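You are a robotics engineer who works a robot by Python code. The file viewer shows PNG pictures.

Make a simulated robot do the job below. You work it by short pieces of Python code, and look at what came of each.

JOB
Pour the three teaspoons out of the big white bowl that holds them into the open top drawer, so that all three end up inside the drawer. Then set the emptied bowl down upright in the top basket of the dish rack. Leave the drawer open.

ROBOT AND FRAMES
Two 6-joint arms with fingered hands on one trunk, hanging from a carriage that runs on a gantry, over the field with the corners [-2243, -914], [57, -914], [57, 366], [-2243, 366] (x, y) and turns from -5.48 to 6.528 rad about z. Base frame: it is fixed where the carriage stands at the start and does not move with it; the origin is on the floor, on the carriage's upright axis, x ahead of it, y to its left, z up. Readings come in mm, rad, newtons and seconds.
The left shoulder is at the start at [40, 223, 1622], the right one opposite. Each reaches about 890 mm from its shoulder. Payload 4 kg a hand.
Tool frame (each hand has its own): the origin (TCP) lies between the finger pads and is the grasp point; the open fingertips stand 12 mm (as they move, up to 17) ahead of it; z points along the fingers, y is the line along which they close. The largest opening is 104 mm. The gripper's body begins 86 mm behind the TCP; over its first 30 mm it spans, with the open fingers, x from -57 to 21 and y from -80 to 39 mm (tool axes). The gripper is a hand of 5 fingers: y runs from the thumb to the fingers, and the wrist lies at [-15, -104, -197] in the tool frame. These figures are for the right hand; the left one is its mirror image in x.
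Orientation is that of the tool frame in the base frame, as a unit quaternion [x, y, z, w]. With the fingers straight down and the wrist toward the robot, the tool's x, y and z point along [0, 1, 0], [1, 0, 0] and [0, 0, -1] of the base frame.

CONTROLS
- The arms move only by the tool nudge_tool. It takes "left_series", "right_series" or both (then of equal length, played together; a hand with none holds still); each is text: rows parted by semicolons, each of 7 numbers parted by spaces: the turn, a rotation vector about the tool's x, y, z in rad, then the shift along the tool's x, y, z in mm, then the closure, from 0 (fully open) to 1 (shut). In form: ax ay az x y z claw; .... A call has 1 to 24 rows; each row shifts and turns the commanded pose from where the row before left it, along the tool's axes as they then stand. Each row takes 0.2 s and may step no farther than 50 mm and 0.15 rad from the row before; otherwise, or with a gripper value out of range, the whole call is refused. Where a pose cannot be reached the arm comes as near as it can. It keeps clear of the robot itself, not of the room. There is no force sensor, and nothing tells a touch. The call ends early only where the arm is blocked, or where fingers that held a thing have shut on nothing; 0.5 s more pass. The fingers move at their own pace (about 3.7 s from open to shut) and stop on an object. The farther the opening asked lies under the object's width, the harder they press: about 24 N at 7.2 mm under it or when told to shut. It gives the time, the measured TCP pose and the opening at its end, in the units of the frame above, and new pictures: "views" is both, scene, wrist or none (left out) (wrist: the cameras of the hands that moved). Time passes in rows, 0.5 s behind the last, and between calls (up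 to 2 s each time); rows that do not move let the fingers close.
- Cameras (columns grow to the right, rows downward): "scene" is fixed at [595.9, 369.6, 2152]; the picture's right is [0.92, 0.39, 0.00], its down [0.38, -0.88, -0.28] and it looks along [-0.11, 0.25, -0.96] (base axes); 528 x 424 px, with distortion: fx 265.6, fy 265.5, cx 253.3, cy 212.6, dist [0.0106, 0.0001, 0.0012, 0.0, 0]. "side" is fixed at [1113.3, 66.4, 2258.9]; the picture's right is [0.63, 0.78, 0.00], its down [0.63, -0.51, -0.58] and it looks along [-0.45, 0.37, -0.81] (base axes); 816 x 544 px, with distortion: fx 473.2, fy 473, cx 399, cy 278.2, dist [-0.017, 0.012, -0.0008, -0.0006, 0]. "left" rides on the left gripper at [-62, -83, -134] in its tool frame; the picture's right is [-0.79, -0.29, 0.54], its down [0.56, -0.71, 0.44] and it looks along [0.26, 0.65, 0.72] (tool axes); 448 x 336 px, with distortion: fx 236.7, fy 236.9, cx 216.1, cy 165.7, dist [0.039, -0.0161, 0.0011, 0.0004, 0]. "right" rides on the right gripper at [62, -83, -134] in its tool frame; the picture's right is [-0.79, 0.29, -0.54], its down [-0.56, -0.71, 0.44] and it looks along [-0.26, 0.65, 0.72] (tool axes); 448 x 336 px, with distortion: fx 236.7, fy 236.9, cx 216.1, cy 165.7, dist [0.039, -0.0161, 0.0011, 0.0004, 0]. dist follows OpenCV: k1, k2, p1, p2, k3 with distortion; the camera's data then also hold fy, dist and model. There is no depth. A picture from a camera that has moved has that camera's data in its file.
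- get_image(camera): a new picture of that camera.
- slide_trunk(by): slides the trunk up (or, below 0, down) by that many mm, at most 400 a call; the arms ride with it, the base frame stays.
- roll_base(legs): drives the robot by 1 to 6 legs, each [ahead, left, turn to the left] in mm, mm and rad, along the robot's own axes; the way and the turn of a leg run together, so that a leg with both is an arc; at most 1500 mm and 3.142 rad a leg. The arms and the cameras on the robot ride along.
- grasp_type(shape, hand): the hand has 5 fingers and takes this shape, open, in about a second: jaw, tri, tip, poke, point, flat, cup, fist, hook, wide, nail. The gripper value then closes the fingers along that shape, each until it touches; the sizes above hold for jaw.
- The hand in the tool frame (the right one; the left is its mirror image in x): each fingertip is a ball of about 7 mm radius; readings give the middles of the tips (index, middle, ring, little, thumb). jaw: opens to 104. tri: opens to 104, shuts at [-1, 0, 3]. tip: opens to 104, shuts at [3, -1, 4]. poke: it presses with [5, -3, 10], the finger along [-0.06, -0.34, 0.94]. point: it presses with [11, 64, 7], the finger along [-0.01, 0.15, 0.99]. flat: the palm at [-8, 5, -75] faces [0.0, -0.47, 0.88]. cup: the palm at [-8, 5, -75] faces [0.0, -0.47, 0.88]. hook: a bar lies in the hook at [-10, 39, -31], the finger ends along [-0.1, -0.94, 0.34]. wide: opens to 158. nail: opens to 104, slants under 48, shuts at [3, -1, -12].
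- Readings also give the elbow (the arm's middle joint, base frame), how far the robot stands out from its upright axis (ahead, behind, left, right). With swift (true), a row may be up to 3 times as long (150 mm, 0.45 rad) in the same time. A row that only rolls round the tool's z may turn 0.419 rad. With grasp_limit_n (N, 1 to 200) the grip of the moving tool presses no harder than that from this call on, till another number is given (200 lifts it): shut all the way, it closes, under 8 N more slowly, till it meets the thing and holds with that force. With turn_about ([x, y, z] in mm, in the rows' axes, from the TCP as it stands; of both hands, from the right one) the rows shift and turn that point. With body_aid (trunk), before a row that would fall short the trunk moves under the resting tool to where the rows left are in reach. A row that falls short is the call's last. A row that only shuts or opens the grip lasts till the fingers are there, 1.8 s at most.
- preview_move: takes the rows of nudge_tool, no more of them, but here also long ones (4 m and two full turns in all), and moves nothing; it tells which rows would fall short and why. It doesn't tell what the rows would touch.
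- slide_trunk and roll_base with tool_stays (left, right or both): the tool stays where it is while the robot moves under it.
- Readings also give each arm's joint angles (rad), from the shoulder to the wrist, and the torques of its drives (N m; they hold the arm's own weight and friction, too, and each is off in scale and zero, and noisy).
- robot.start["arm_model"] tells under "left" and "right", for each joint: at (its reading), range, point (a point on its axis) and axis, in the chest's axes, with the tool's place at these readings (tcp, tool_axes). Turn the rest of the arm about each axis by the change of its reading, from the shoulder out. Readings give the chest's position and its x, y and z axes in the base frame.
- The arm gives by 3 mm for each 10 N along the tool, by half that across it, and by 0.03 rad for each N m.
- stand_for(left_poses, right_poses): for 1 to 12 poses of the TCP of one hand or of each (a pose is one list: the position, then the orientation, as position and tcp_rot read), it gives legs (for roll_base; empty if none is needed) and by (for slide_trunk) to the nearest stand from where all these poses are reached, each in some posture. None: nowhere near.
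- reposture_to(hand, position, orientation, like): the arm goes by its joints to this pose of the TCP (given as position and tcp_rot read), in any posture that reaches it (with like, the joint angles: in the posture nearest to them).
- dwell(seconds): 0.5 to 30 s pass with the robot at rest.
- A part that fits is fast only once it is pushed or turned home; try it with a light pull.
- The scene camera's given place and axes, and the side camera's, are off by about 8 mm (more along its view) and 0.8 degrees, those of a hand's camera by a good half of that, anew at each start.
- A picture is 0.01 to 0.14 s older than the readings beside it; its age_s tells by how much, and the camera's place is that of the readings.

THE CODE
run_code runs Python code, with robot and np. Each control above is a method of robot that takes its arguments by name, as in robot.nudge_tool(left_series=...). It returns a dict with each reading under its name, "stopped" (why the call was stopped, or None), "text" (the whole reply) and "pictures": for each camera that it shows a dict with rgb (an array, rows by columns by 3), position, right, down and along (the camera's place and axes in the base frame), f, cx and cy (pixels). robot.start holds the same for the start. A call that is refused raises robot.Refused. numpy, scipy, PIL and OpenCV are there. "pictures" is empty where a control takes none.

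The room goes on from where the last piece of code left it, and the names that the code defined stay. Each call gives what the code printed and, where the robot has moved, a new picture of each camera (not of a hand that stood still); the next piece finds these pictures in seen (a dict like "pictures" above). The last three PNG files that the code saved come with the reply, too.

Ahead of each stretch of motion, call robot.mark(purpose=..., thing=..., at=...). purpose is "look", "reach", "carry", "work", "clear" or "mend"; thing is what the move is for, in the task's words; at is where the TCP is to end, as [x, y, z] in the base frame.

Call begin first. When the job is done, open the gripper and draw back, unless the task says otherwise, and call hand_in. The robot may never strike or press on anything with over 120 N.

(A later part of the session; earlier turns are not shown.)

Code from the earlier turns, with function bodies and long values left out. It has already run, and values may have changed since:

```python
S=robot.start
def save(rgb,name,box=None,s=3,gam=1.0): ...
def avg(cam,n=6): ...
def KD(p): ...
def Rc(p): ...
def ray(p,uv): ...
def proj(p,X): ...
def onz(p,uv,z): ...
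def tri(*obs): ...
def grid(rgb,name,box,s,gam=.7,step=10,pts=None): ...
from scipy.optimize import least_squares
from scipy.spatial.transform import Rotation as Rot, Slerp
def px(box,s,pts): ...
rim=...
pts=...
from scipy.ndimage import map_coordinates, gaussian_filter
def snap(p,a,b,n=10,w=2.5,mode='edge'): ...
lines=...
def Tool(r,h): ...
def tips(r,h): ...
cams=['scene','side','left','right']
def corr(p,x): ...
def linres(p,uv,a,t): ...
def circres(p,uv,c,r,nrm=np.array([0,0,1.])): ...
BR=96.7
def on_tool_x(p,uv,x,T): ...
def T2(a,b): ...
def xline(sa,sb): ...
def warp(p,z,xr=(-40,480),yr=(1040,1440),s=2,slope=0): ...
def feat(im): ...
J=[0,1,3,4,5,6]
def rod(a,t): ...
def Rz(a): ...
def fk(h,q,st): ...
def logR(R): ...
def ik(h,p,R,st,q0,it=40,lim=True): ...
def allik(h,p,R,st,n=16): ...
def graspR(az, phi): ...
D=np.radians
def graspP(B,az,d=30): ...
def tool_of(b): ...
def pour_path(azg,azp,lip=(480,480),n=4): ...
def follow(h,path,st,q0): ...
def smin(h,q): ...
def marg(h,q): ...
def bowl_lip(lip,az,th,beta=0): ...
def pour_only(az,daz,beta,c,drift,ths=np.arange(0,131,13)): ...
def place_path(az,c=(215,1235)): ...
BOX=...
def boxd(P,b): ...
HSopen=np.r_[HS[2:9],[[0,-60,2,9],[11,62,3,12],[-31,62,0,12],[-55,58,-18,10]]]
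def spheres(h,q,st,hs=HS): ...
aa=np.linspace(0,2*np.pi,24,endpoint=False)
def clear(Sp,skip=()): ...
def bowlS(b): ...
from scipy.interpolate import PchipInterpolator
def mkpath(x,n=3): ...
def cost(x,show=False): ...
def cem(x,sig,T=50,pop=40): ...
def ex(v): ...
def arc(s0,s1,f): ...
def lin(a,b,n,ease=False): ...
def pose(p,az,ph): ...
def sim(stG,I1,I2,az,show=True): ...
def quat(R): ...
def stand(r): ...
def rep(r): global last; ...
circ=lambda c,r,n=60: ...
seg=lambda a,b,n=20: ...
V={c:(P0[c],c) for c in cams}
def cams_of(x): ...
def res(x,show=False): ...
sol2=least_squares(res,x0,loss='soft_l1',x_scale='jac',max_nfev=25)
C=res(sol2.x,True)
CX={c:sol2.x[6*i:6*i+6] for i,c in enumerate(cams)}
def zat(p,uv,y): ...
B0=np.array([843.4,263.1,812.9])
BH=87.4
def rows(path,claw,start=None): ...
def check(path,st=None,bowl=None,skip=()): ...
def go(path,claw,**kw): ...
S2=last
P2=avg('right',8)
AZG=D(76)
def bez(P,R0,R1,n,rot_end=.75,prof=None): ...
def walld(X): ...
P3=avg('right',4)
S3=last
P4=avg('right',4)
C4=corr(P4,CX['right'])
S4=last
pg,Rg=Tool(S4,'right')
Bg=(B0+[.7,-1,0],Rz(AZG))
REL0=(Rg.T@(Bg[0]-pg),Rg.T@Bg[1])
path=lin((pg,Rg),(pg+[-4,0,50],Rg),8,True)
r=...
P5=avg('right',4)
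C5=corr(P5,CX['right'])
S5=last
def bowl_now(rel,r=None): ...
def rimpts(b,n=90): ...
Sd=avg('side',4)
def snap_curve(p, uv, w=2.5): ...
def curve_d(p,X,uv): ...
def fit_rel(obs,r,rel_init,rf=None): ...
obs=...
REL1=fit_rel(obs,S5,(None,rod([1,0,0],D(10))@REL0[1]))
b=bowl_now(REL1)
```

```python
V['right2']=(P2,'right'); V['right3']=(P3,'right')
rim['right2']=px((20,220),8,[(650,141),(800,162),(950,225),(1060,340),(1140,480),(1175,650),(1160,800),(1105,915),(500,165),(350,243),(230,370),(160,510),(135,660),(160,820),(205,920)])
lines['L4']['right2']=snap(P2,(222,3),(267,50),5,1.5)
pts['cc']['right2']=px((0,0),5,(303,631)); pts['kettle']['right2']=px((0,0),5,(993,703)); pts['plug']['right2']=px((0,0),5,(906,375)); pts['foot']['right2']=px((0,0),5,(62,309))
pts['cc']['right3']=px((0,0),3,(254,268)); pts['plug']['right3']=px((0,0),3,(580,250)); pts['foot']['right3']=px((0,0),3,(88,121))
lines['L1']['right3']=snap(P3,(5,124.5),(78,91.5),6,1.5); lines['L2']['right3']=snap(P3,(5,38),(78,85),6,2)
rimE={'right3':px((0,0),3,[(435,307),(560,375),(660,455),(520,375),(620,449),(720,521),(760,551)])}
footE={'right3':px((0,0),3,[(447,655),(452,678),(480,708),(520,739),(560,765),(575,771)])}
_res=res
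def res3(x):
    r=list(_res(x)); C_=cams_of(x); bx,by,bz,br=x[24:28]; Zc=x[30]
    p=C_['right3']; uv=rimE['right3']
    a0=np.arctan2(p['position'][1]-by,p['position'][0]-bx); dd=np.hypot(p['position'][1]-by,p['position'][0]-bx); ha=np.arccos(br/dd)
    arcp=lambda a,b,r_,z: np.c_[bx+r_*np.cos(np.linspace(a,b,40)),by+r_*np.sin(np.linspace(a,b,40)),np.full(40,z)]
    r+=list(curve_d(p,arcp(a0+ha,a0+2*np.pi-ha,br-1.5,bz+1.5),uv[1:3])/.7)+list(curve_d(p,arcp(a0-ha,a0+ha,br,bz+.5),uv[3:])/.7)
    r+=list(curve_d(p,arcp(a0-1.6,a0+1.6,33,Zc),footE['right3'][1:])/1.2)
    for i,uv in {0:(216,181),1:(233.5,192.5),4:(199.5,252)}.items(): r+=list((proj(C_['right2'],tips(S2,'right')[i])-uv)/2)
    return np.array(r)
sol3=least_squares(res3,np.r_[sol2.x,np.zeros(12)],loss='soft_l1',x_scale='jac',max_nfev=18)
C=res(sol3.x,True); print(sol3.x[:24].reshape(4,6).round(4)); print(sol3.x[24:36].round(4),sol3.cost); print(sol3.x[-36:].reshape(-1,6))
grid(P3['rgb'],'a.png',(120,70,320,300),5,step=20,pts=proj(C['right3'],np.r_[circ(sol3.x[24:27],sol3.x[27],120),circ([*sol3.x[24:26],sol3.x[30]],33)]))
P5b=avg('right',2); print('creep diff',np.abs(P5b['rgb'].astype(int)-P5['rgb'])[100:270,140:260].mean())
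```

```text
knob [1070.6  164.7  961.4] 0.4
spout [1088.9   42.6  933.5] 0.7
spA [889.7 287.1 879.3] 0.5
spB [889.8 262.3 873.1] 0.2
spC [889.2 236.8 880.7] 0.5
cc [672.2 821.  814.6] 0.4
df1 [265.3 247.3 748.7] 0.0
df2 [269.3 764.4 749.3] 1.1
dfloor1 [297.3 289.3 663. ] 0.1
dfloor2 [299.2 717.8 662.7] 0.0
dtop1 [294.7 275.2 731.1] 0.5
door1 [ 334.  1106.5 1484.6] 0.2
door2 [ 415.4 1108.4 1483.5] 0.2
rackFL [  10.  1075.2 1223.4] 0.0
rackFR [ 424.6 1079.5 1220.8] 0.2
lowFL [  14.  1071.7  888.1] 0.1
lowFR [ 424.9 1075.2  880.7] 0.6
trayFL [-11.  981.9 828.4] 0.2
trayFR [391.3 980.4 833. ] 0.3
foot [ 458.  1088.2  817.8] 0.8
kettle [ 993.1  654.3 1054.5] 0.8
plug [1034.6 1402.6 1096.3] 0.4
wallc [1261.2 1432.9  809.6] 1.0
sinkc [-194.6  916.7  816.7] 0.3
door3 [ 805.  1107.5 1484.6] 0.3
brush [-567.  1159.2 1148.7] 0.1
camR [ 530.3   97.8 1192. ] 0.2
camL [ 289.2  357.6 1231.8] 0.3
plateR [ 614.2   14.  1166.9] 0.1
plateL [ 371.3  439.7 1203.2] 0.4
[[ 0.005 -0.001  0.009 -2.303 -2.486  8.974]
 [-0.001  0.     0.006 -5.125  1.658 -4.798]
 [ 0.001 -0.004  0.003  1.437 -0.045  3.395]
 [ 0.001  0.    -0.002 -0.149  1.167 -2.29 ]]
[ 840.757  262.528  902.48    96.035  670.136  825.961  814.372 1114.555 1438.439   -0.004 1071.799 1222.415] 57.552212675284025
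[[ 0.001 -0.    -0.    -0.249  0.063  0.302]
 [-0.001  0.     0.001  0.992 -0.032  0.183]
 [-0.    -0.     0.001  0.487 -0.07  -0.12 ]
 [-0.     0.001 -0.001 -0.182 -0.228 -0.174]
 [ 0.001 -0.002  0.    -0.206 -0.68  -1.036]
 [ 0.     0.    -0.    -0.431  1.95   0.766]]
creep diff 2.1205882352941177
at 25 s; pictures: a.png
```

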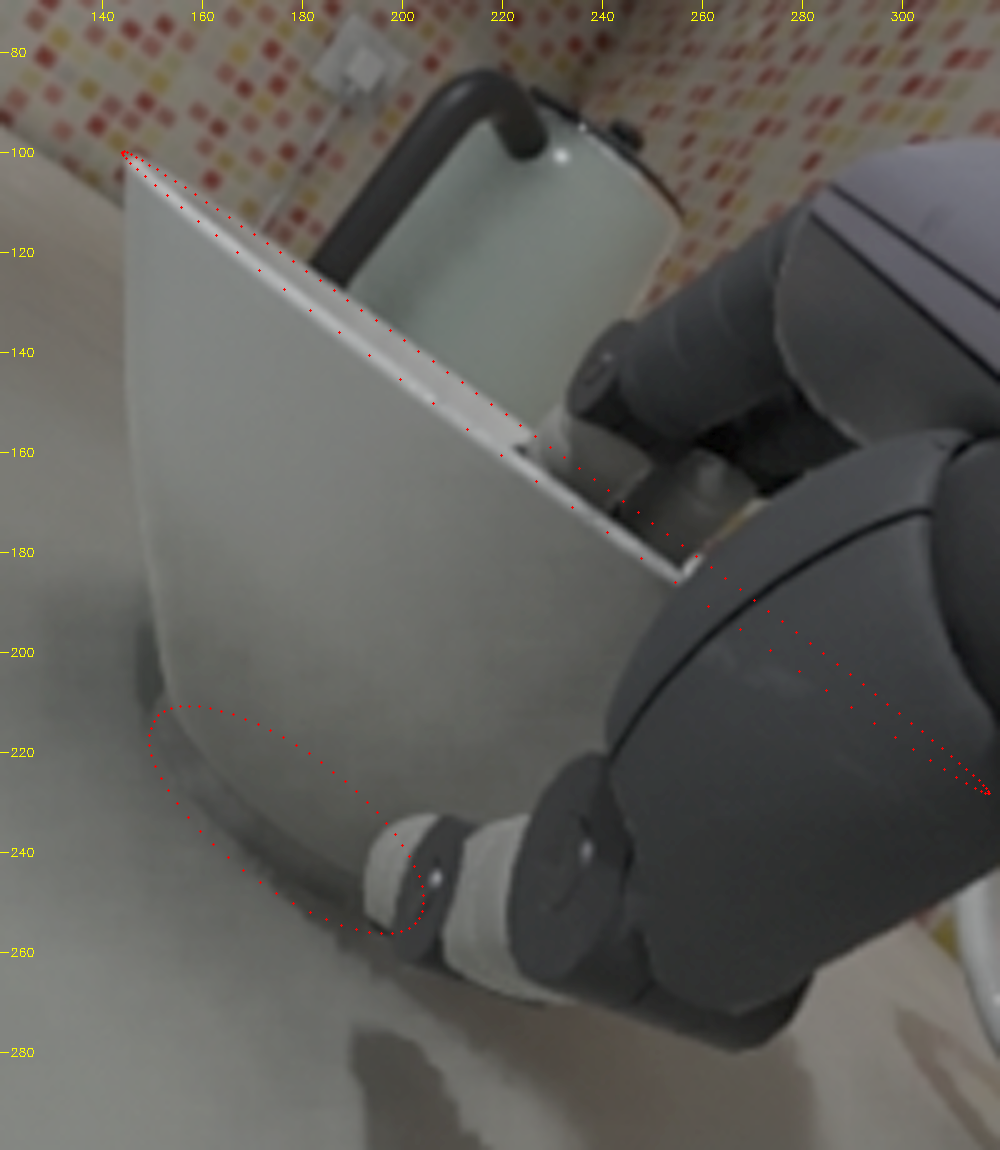

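```python
CX={c:sol3.x[6*i:6*i+6].copy() for i,c in enumerate(cams)}; CX['right']+=.5*sol3.x[-6:]
B0=np.array([840.8,262.5,814.4]); BH=88.8; BR=96.0; LIP=np.array([BR,0,BH]); PROF=np.array([[33,0],[36,10],[46,20],[55,30],[69,50],[84,70],[96,88.8]]); BP=np.array([[r*np.cos(a),r*np.sin(a),z] for r,z in PROF for a in aa])
Bg=(B0+[.7,-1,0],Rz(AZG)); REL0=(Rg.T@(Bg[0]-pg),Rg.T@Bg[1])
C5=corr(P5,CX['right']); obs=[(C5,*obs[0][1:]),(C5,*obs[1][1:]),(C['side'],*obs[2][1:])]
REL1=fit_rel(obs,S5,REL1,33); REL=REL1
BOX['counter1'][0][0]=668; BOX['counter1'][1][2]=815; BOX['dfloor'][1][2]=663; BOX['cupb'][0][2]=1436; BOX['cupb'][0][1]=1105; BOX['rackF']=([0,1063,813],[440,1081,1227])
def tool_of(b,rel=None):
    rel=REL if rel is None else rel; R=b[1]@rel[1].T; return b[0]-R@rel[0],R
def ride(T,s0,s1):
    R=Rz(s1[2]-s0[2]); return R@(T[0]-[s0[0],s0[1],s0[3]])+[s1[0],s1[1],s1[3]],R@T[1]
sG=stand(last); sP=np.array([50,25,D(80),sG[3]])
bI=(np.array([705,235,875.]),Rz(D(110))@rod([0,1,0],D(5)))
path=lin(Tool(last,'right'),tool_of(bI),11,True); check(path,bowl=REL)
qI=follow('right',path,sG,np.array(last['right_joint angles']))[0][-1]
for f in np.linspace(0,1,6):
    s=arc(sG,sP,f); b=ride(bI,sG,s); print(s.round(2),b[0].round(),clear(spheres('right',qI,s)),clear(bowlS(b)),clear(spheres('left',np.array(S['left_joint angles']),s,HSopen)))
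BETA=D(15)
def pour_keys(b0,keys,ths):
    Rb=b0[1]@Rz(BETA); lip=b0[0]+Rb@LIP; az=np.degrees(np.arctan2(Rb[1,0],Rb[0,0]))%360; th=np.degrees(np.arctan2(-Rb[2,0],Rb[2,2]))
    ks=np.array([np.r_[lip,az,th]]+keys); K=PchipInterpolator(ks[:,4],ks)(ths(th))
    d0=logR(bowl_lip(lip,D(az),D(th),BETA)[1].T@b0[1]); out=[]
    for k in K:
        R=bowl_lip(k[:3],D(k[3]),D(k[4]),BETA)[1]@Rot.from_rotvec(d0*max(0,1-(k[4]-th)/30)).as_matrix(); out.append((k[:3]-R@Rz(BETA)@LIP,R))
    return out,K
bs,K=pour_keys(b,[[455,500,712,176,58],[510,495,695,186,95],[570,500,712,196,130]],lambda t:np.linspace(t,130,14))
q=qI
for b,k in zip(bs,K):
    q,e=ik('right',*tool_of(b),sP,q,lim=False); print(k.round(),tool_of(b)[0].round(),q[J].round(2),round(e,4),clear(spheres('right',q,sP)),clear(bowlS(b)))
```

```text
turn in hand (deg, tool) [ 8.6 -0.3  4.8] shift [-0.6  2.1  1.5] foot r 33.0 rms 0.81 | foot [836.4 253.2 855.6] up [0.096 0.128 0.987] tilt 9.2
ik True 11 q end [ 0.63  0.7   0.75  2.01 -1.7  -1.69] max dq 0.12 margin 0.31 q6max -0.88 step 13.3 0.091 clear (83.2, 'counter1') (35.9, 'counter1')
[  49.7    80.1     0.78 1291.7 ] [705. 235. 875.] (97.0, 'counter1') (57.1, 'counter1') (90.3, 'counter2')
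[  47.01   69.24    0.9  1291.7 ] [678. 304. 875.] (97.0, 'counter1') (57.2, 'counter1') (108.7, 'counter2')
[  45.68   58.12    1.02 1291.7 ] [643. 369. 875.] (97.0, 'counter1') (59.4, 'counter1') (137.1, 'counter2')
[  45.74   46.93    1.15 1291.7 ] [600. 430. 875.] (99.5, 'counter1') (71.2, 'counter1') (175.2, 'counter2')
[  47.19   35.83    1.27 1291.7 ] [550. 484. 875.] (115.8, 'counter1') (105.7, 'counter1') (222.3, 'counter2')
[  50.    25.     1.4 1291.7] [493. 532. 875.] (129.6, 'counter1') (154.5, 'counter1') (276.0, 'counter2')
[396. 568. 955. 161.   5.] [542. 488. 937.] [ 0.63  0.7   0.75  2.01 -1.7  -1.69] 0.0 (129.6, 'counter1') (154.5, 'counter1')
[405. 550. 890. 163.  14.] [556. 477. 899.] [ 0.69  0.68  0.66  1.79 -1.74 -1.8 ] 0.0 (107.1, 'counter1') (119.9, 'counter1')
[415. 534. 831. 166.  24.] [565. 469. 868.] [ 0.7   0.65  0.67  1.6  -1.73 -1.88] 0.0 (82.3, 'counter1') (97.0, 'counter1')
[426. 520. 781. 169.  34.] [571. 464. 844.] [ 0.64  0.63  0.8   1.46 -1.69 -1.88] 0.0 (68.0, 'counter1') (79.5, 'dfloor')
[437. 509. 743. 172.  43.] [572. 462. 830.] [ 0.56  0.6   0.97  1.31 -1.66 -1.84] 0.0 (64.5, 'counter1') (58.6, 'dfloor')
[449. 502. 718. 175.  53.] [570. 463. 828.] [ 0.5   0.56  1.15  1.15 -1.66 -1.79] 0.0 (71.0, 'counter1') (52.2, 'dfloor')
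[461. 499. 708. 177.  63.] [564. 467. 837.] [ 0.45  0.5   1.32  0.96 -1.69 -1.75] 0.0 (79.3, 'counter1') (45.5, 'dfloor')
[475. 497. 702. 180.  72.] [556. 470. 846.] [ 0.42  0.43  1.45  0.74 -1.73 -1.75] 0.0 (91.2, 'counter1') (39.1, 'dfloor')
[489. 496. 698. 182.  82.] [546. 471. 853.] [ 0.39  0.33  1.54  0.49 -1.76 -1.8 ] 0.0 (104.8, 'counter1') (34.5, 'dfloor')
[504. 495. 695. 185.  91.] [536. 471. 858.] [ 0.35  0.22  1.61  0.23 -1.75 -1.89] 0.0 (119.0, 'counter1') (32.2, 'dfloor')
[520. 495. 696. 188. 101.] [525. 469. 861.] [ 0.3   0.11  1.65 -0.03 -1.69 -1.99] 0.0 (133.0, 'counter1') (32.5, 'dfloor')
[536. 496. 699. 190. 111.] [515. 465. 862.] [ 0.23  0.    1.67 -0.27 -1.57 -2.07] 0.0 (145.6, 'counter1') (35.5, 'dfloor')
[553. 498. 704. 193. 120.] [507. 459. 861.] [ 0.15 -0.08  1.67 -0.49 -1.4  -2.12] 0.0 (155.1, 'dfront') (41.1, 'dfloor')
[570. 500. 712. 196. 130.] [502. 452. 857.] [ 0.06 -0.13  1.65 -0.68 -1.2  -2.1 ] 0.0 (136.5, 'dfront') (49.0, 'dfloor')
at 25 s; pictures: none, as the robot has not moved
```

```python
def leg_to(xy,hd):
    x,y,h=last['robot x, y, heading']; t=hd-h; d=Rz(-h-t/2)@[xy[0]-x,xy[1]-y,0]/np.sinc(t/2/np.pi); return [float(d[0]),float(d[1]),float(t)]
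bI=(np.array([708,230,875.]),Rz(D(106))@rod([0,1,0],D(5)))
robot.mark(purpose='carry',thing='big white bowl with the teaspoons',at=ride(tool_of(bI),sG,sP)[0].round().tolist())
path=lin(Tool(last,'right'),tool_of(bI),11,True)
if check(path,bowl=REL):
    r=go(path,1,views='wrist'); Pm=r['pictures']['right']
    m=np.abs(Pm['rgb'].astype(float)-P5['rgb'])
    print(r['right_fingertips'])
    grid(Pm['rgb'],'b.png',(80,70,320,320),3,step=20,pts=proj(corr(Pm,CX['right']),rimpts(bowl_now(REL))))
    if r['stopped'] is None:
        lg=leg_to((48,25),D(80)); print(lg); r=robot.roll_base(legs=[lg]); rep(r)
def show_hand(name='a.png',n=4,box=(80,70,320,320),s=5,gam=.7):
    P=avg('right',n); Cc=corr(P,CX['right']); b=bowl_now(REL)
    grid(P['rgb'],name,box,s,gam=gam,step=20,pts=proj(Cc,np.r_[rimpts(b),b[0]+circ([0,0,0],33)@b[1].T])); return Cc
C6=show_hand(); print(last['right_fingertips'],bowl_now(REL)[0])
```

```text
ik True 11 q end [ 0.5   0.75  0.92  2.11 -1.57 -1.64] max dq 0.1 margin 0.44 q6max -0.88 step 13.7 0.082 clear (83.2, 'counter1') (35.9, 'counter1')
stopped: None | t 27.8 | pos [715.6, 165.9, 936.9] open 0.1 | q [0.504, 0.744, 0.0, 0.918, 2.098, -1.564, -1.634] | base [47.3, 78.1, 0.772] [49.7, 80.1, 1291.7] | left [27.9, 643.6, 753.3]
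[[6.0, 5.7, 3.9], [-10.1, 3.6, 4.4], [-25.5, 7.5, 0.6], [-46.7, 16.7, -11.7], [1.5, -8.1, 4.2]]
[-47.37308094293891, -25.870593114491577, 0.6242634015954636]
stopped: None | t 30.6 | pos [534.3, 494.1, 935.0] open 0.1 | q [0.497, 0.747, 0.0, 0.927, 2.101, -1.557, -1.634] | base [51.4, 24.9, 1.415] [50.6, 26.4, 1291.0] | left [-305.2, 464.2, 753.4]
[[6.0, 5.7, 3.9], [-10.1, 3.6, 4.4], [-25.9, 7.3, 0.3], [-47.5, 16.8, -11.7], [0.6, -8.0, 2.9]] [487.682 540.854 873.096]
at 31 s; pictures: scene, right, left, side, b.png, a.png
```

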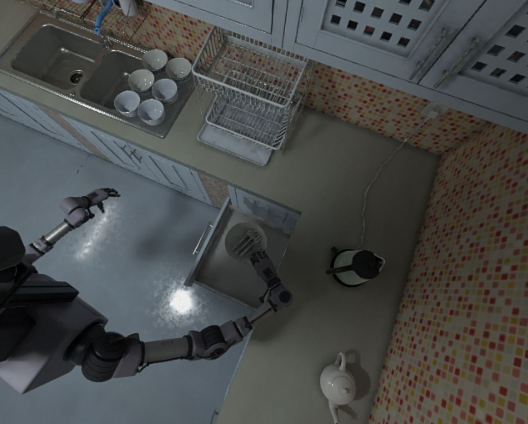

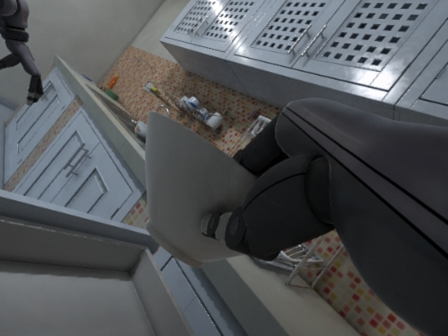

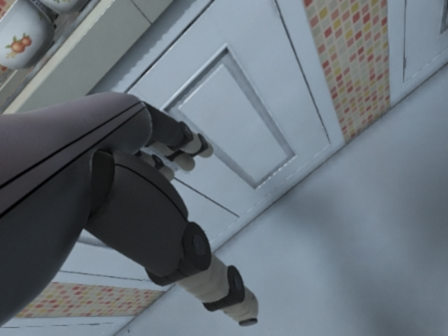

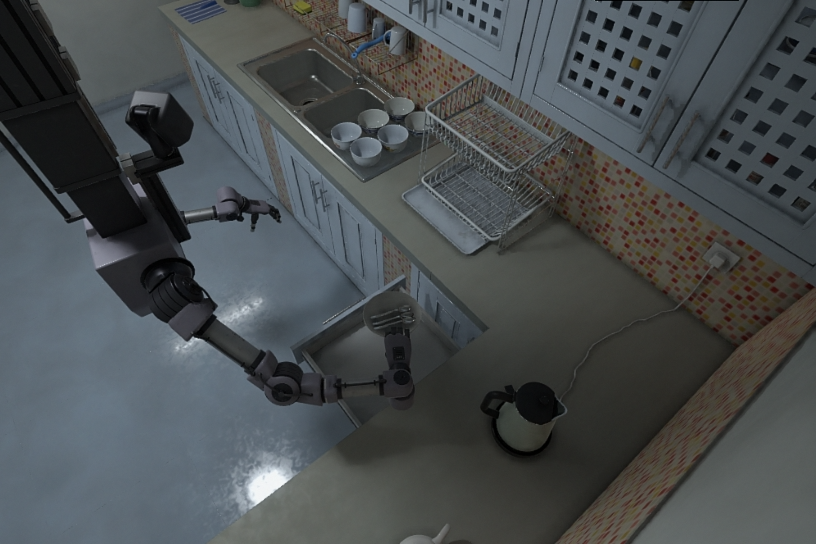

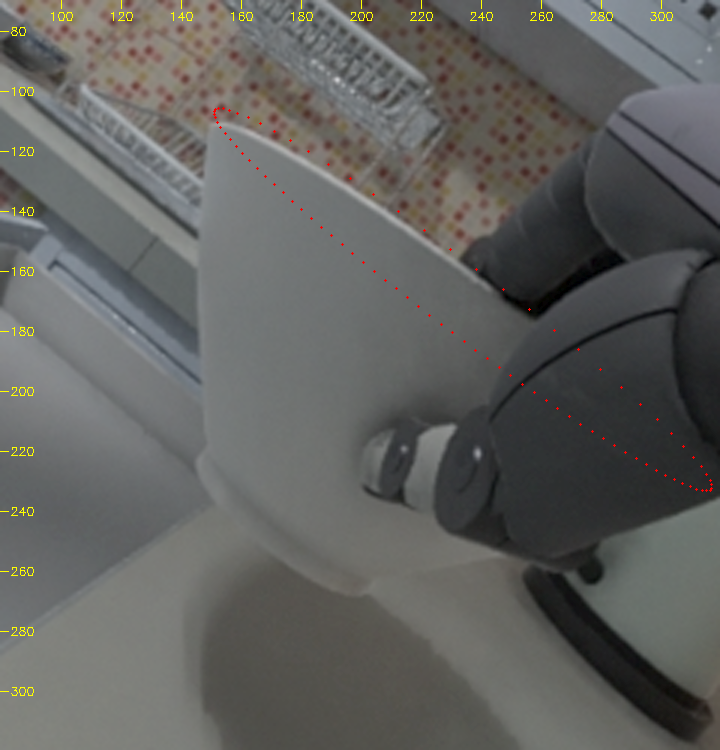

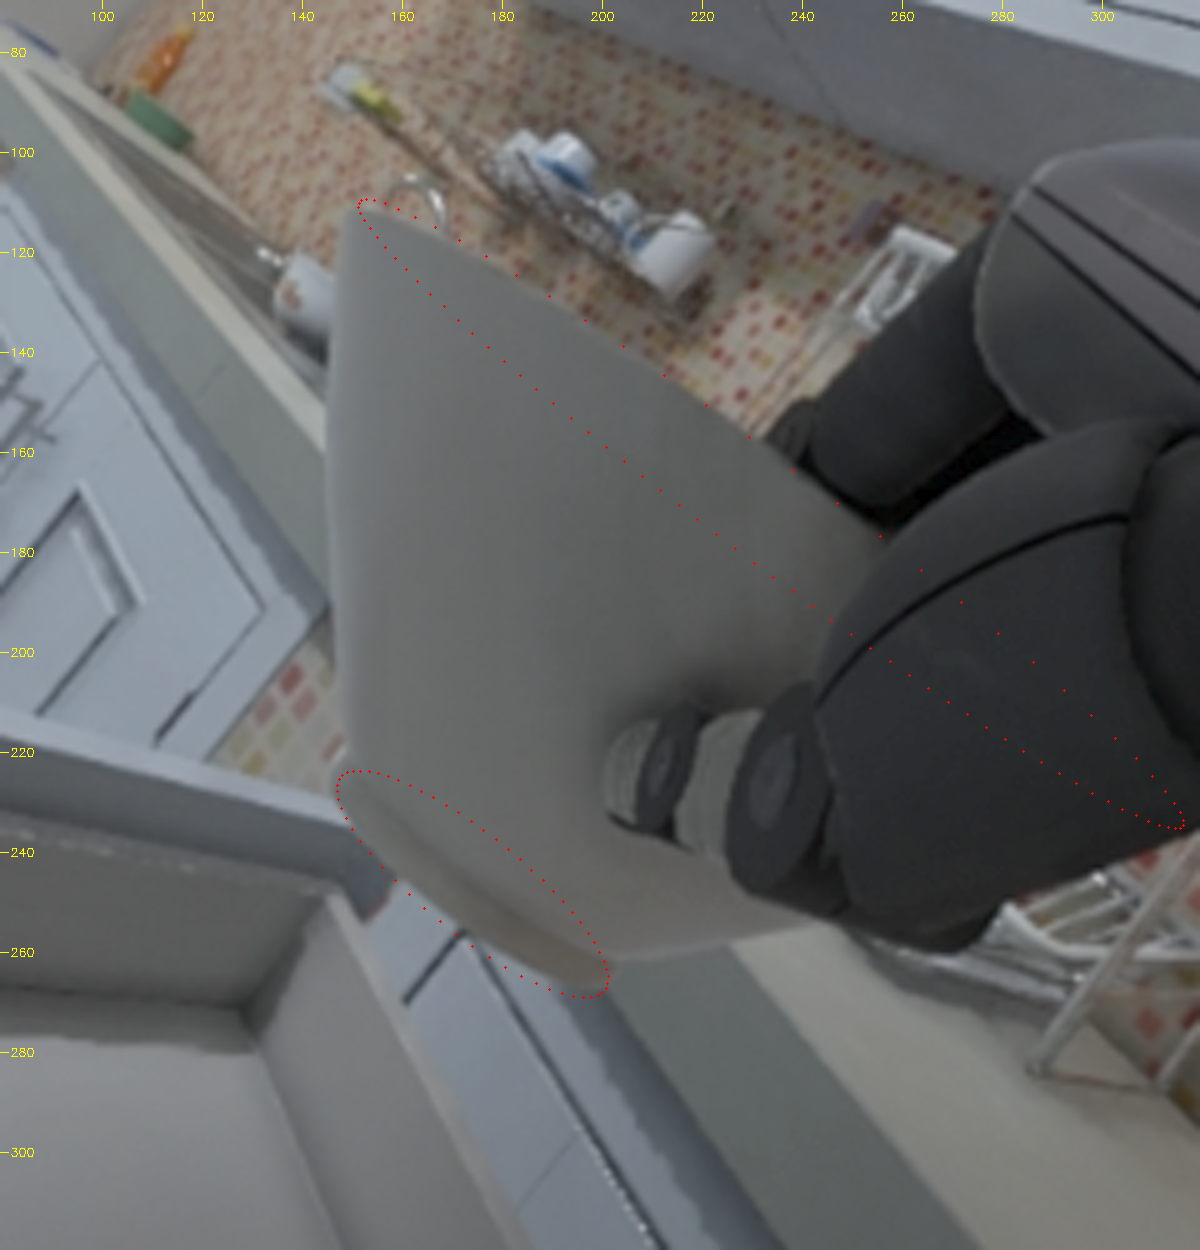

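```python
sP=stand(last); b0=bowl_now(REL)
PK=[[455,505,712,174,58],[510,498,697,185,95],[570,500,716,195,130]]
sm=lambda n:(lambda f:f*f*(3-2*f))(np.linspace(0,1,n+1)[1:])
bs,K=pour_keys(b0,PK,lambda t:t+(60-t)*sm(18))
path=[tool_of(b) for b in bs]
robot.mark(purpose='work',thing='pour the three teaspoons from the big white bowl into the open top drawer',at=[515,468,863])
if check(path,bowl=REL):
    pv=robot.preview_move(right_series=rows(path,1)); print(pv['text'])
    r=go(path,1); print(r['right_fingertips'])
C7=show_hand(box=(0,0,448,336),s=3)
grid(avg('scene',4)['rgb'],'b.png',(170,180,320,330),7,gam=.6)
grid(avg('side',4)['rgb'],'c.png',(280,260,480,440),6,gam=.6)
```

```text
ik True 18 q end [ 0.42  0.56  1.32  1.05 -1.65 -1.7 ] max dq 0.08 margin 0.36 q6max -1.57 step 14.7 0.084 clear (67.1, 'counter1') (47.6, 'dfloor')
every row is in reach
right fingertips at the last pose, as now bent (base frame): [[558.0, 463.0, 829.0], [563.0, 478.0, 832.0], [560.0, 494.0, 839.0], [551.0, 514.0, 853.0], [573.0, 466.0, 833.0]]
stopped: None | t 35.0 | pos [564.4, 467.6, 834.9] open 0.1 | q [0.419, 0.559, 0.0, 1.326, 1.045, -1.646, -1.693] | base [51.4, 24.9, 1.415] [50.6, 26.4, 1291.0] | left [-305.3, 464.2, 753.4]
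[[6.0, 5.7, 3.9], [-10.0, 5.0, 4.5], [-27.4, 8.8, 0.4], [-46.8, 18.8, -12.1], [0.6, -8.0, 2.9]]
at 35 s; pictures: scene, right, side, a.png, b.png, c.png
```

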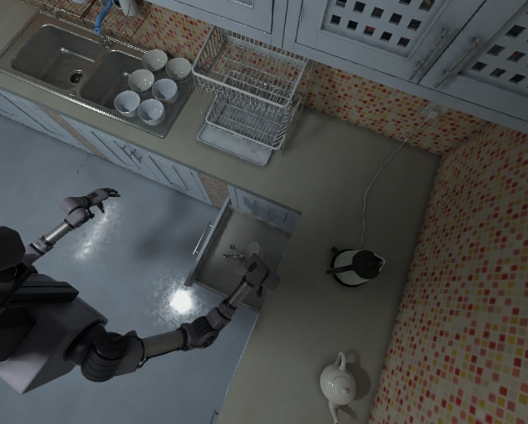

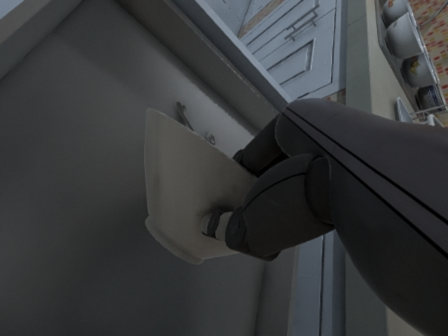

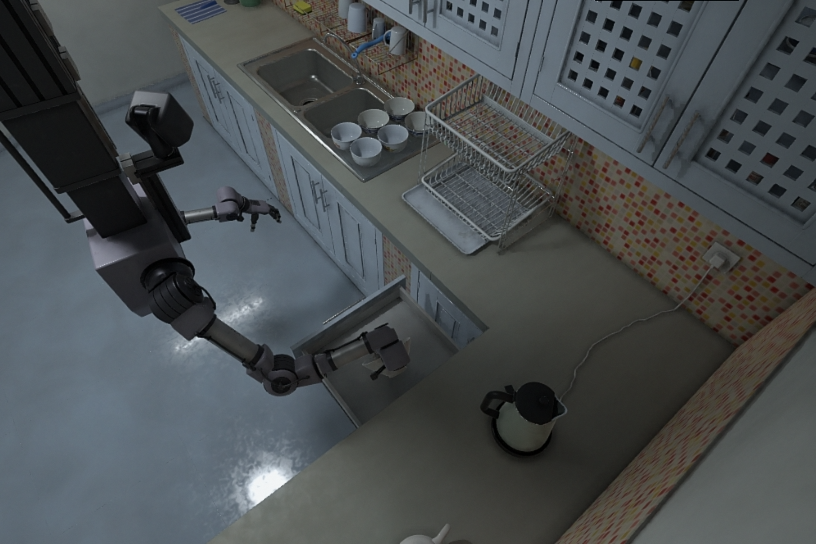

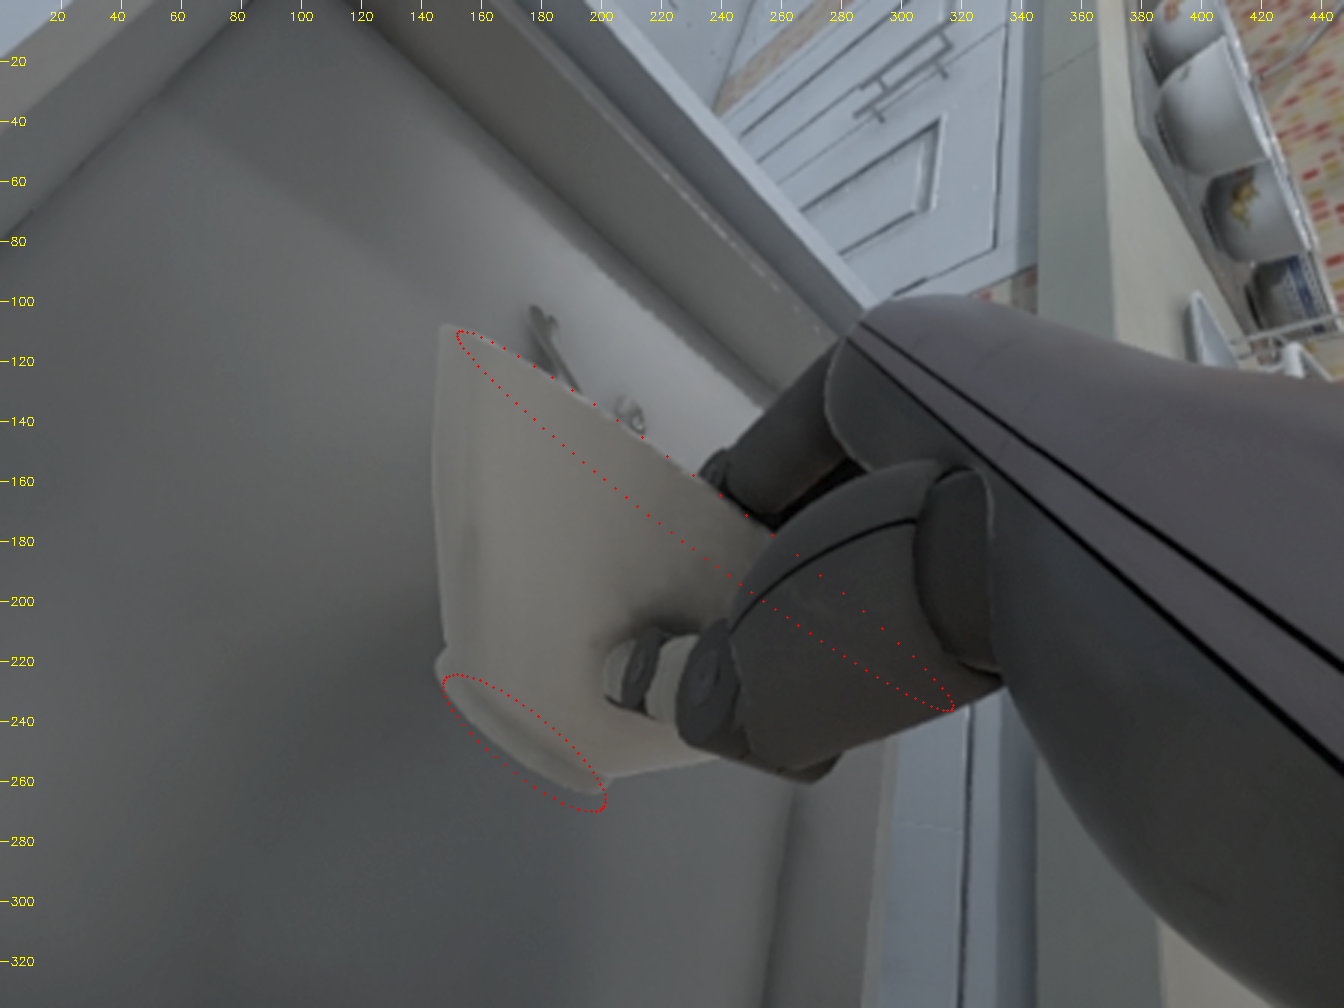

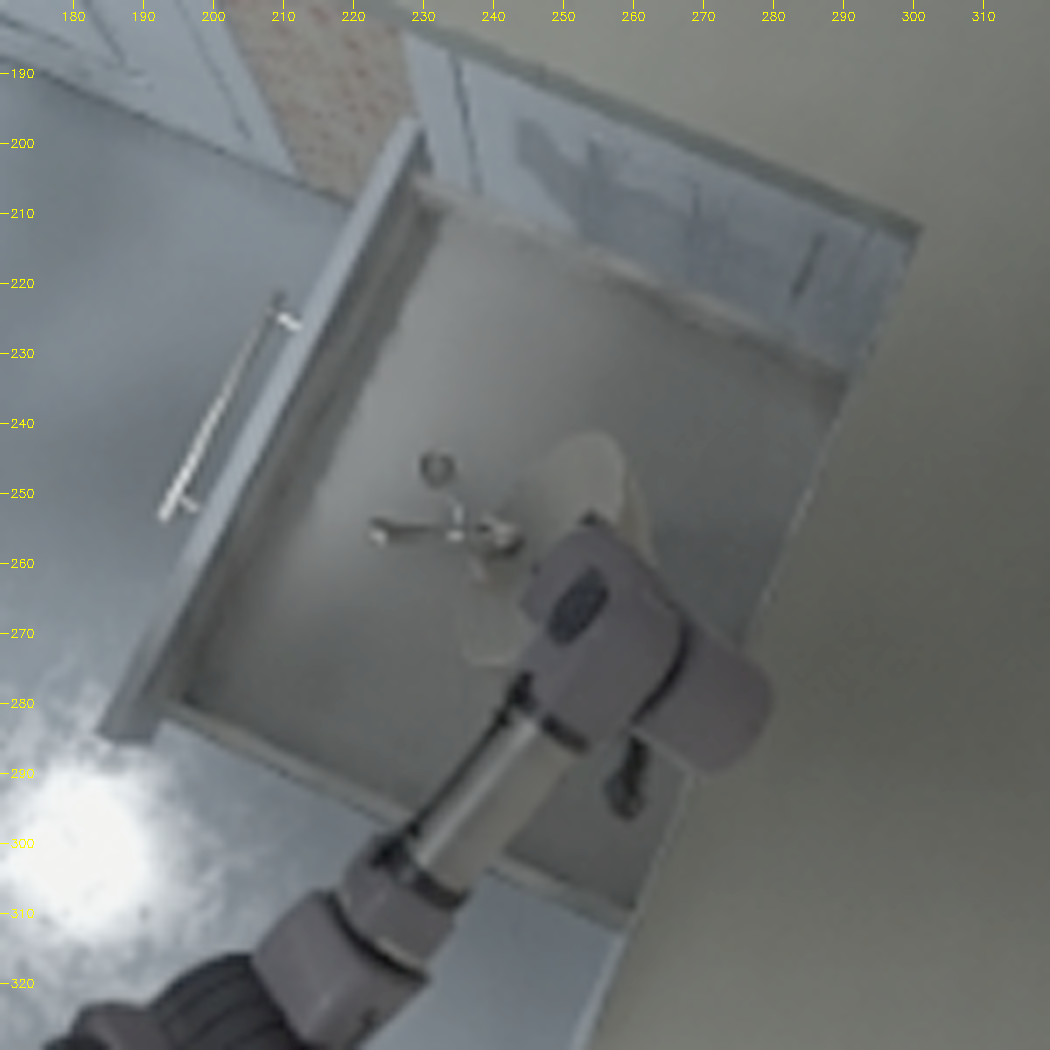

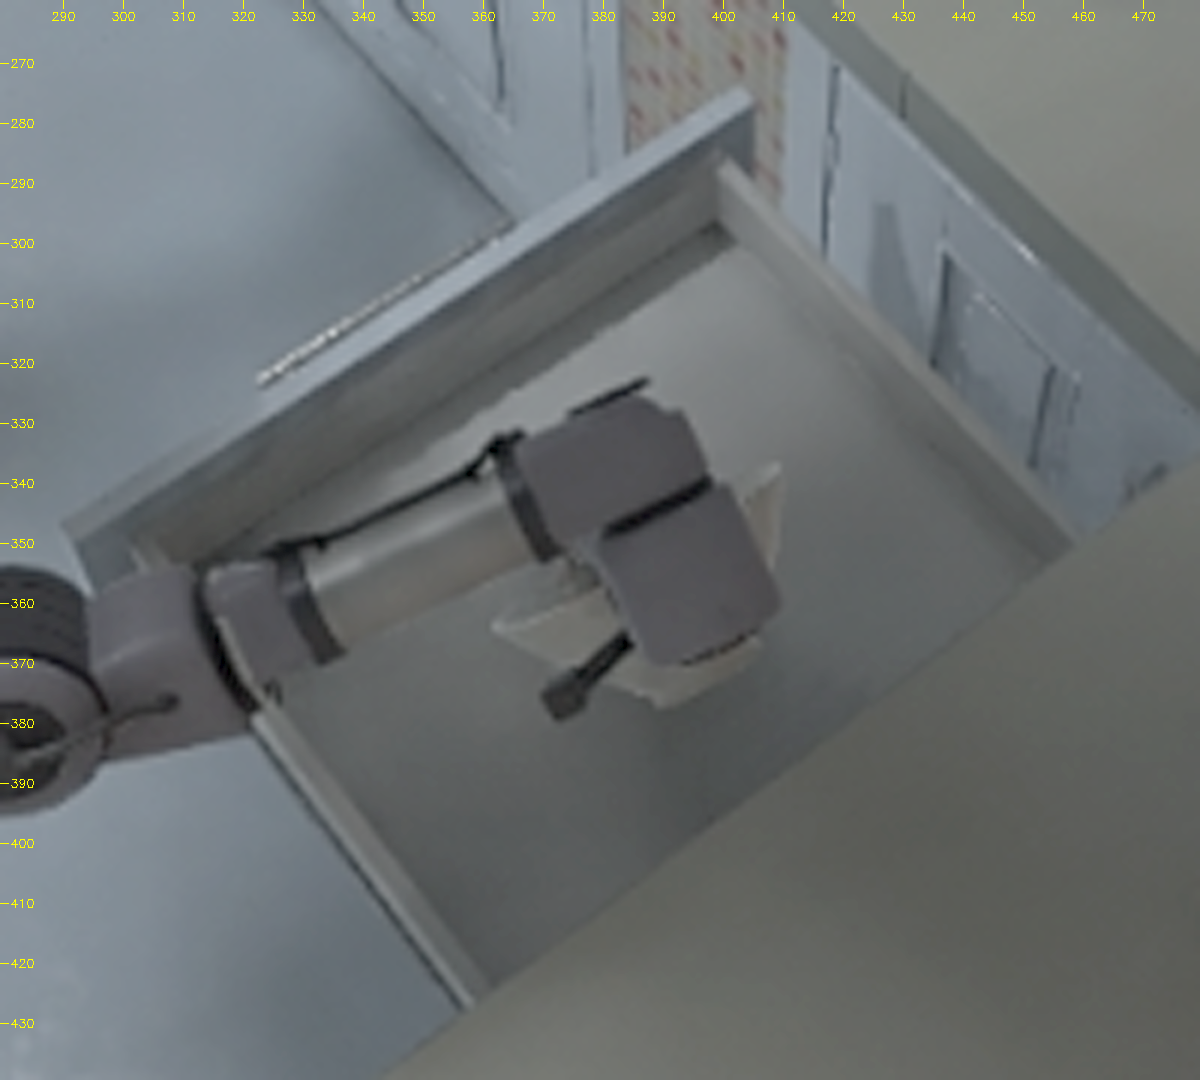

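```python
S7=last
PK=[[455,505,712,174,58],[520,502,706,183,95],[570,500,722,192,130]]
bs,K=pour_keys(b0,PK,lambda t:60+(95-60)*sm(12))
path=[tool_of(b) for b in bs]
if check(path,bowl=REL):
    r=go(path,1); print(r['right_fingertips'])
C8=show_hand(box=(0,0,448,336),s=3,gam=.55)
grid(avg('scene',6)['rgb'],'b.png',(190,210,290,310),10,gam=.6)
grid(avg('side',6)['rgb'],'c.png',(320,290,440,400),9,gam=.6)
```

```text
ik True 12 q end [ 0.35  0.22  1.63  0.16 -1.76 -1.85] max dq 0.11 margin 0.23 q6max -1.65 step 5.8 0.078 clear (78.4, 'counter1') (43.0, 'dfloor')
stopped: None | t 38.1 | pos [541.8, 475.1, 868.6] open 0.1 | q [0.346, 0.22, 0.0, 1.628, 0.159, -1.756, -1.854] | base [51.4, 24.9, 1.415] [50.7, 26.5, 1291.0] | left [-305.1, 464.4, 753.4]
[[5.8, 6.0, 5.1], [-10.0, 5.0, 4.5], [-26.9, 8.0, 0.2], [-46.7, 16.1, -12.6], [1.0, -6.9, 3.1]]
at 38 s; pictures: scene, right, side, a.png, b.png, c.png
```

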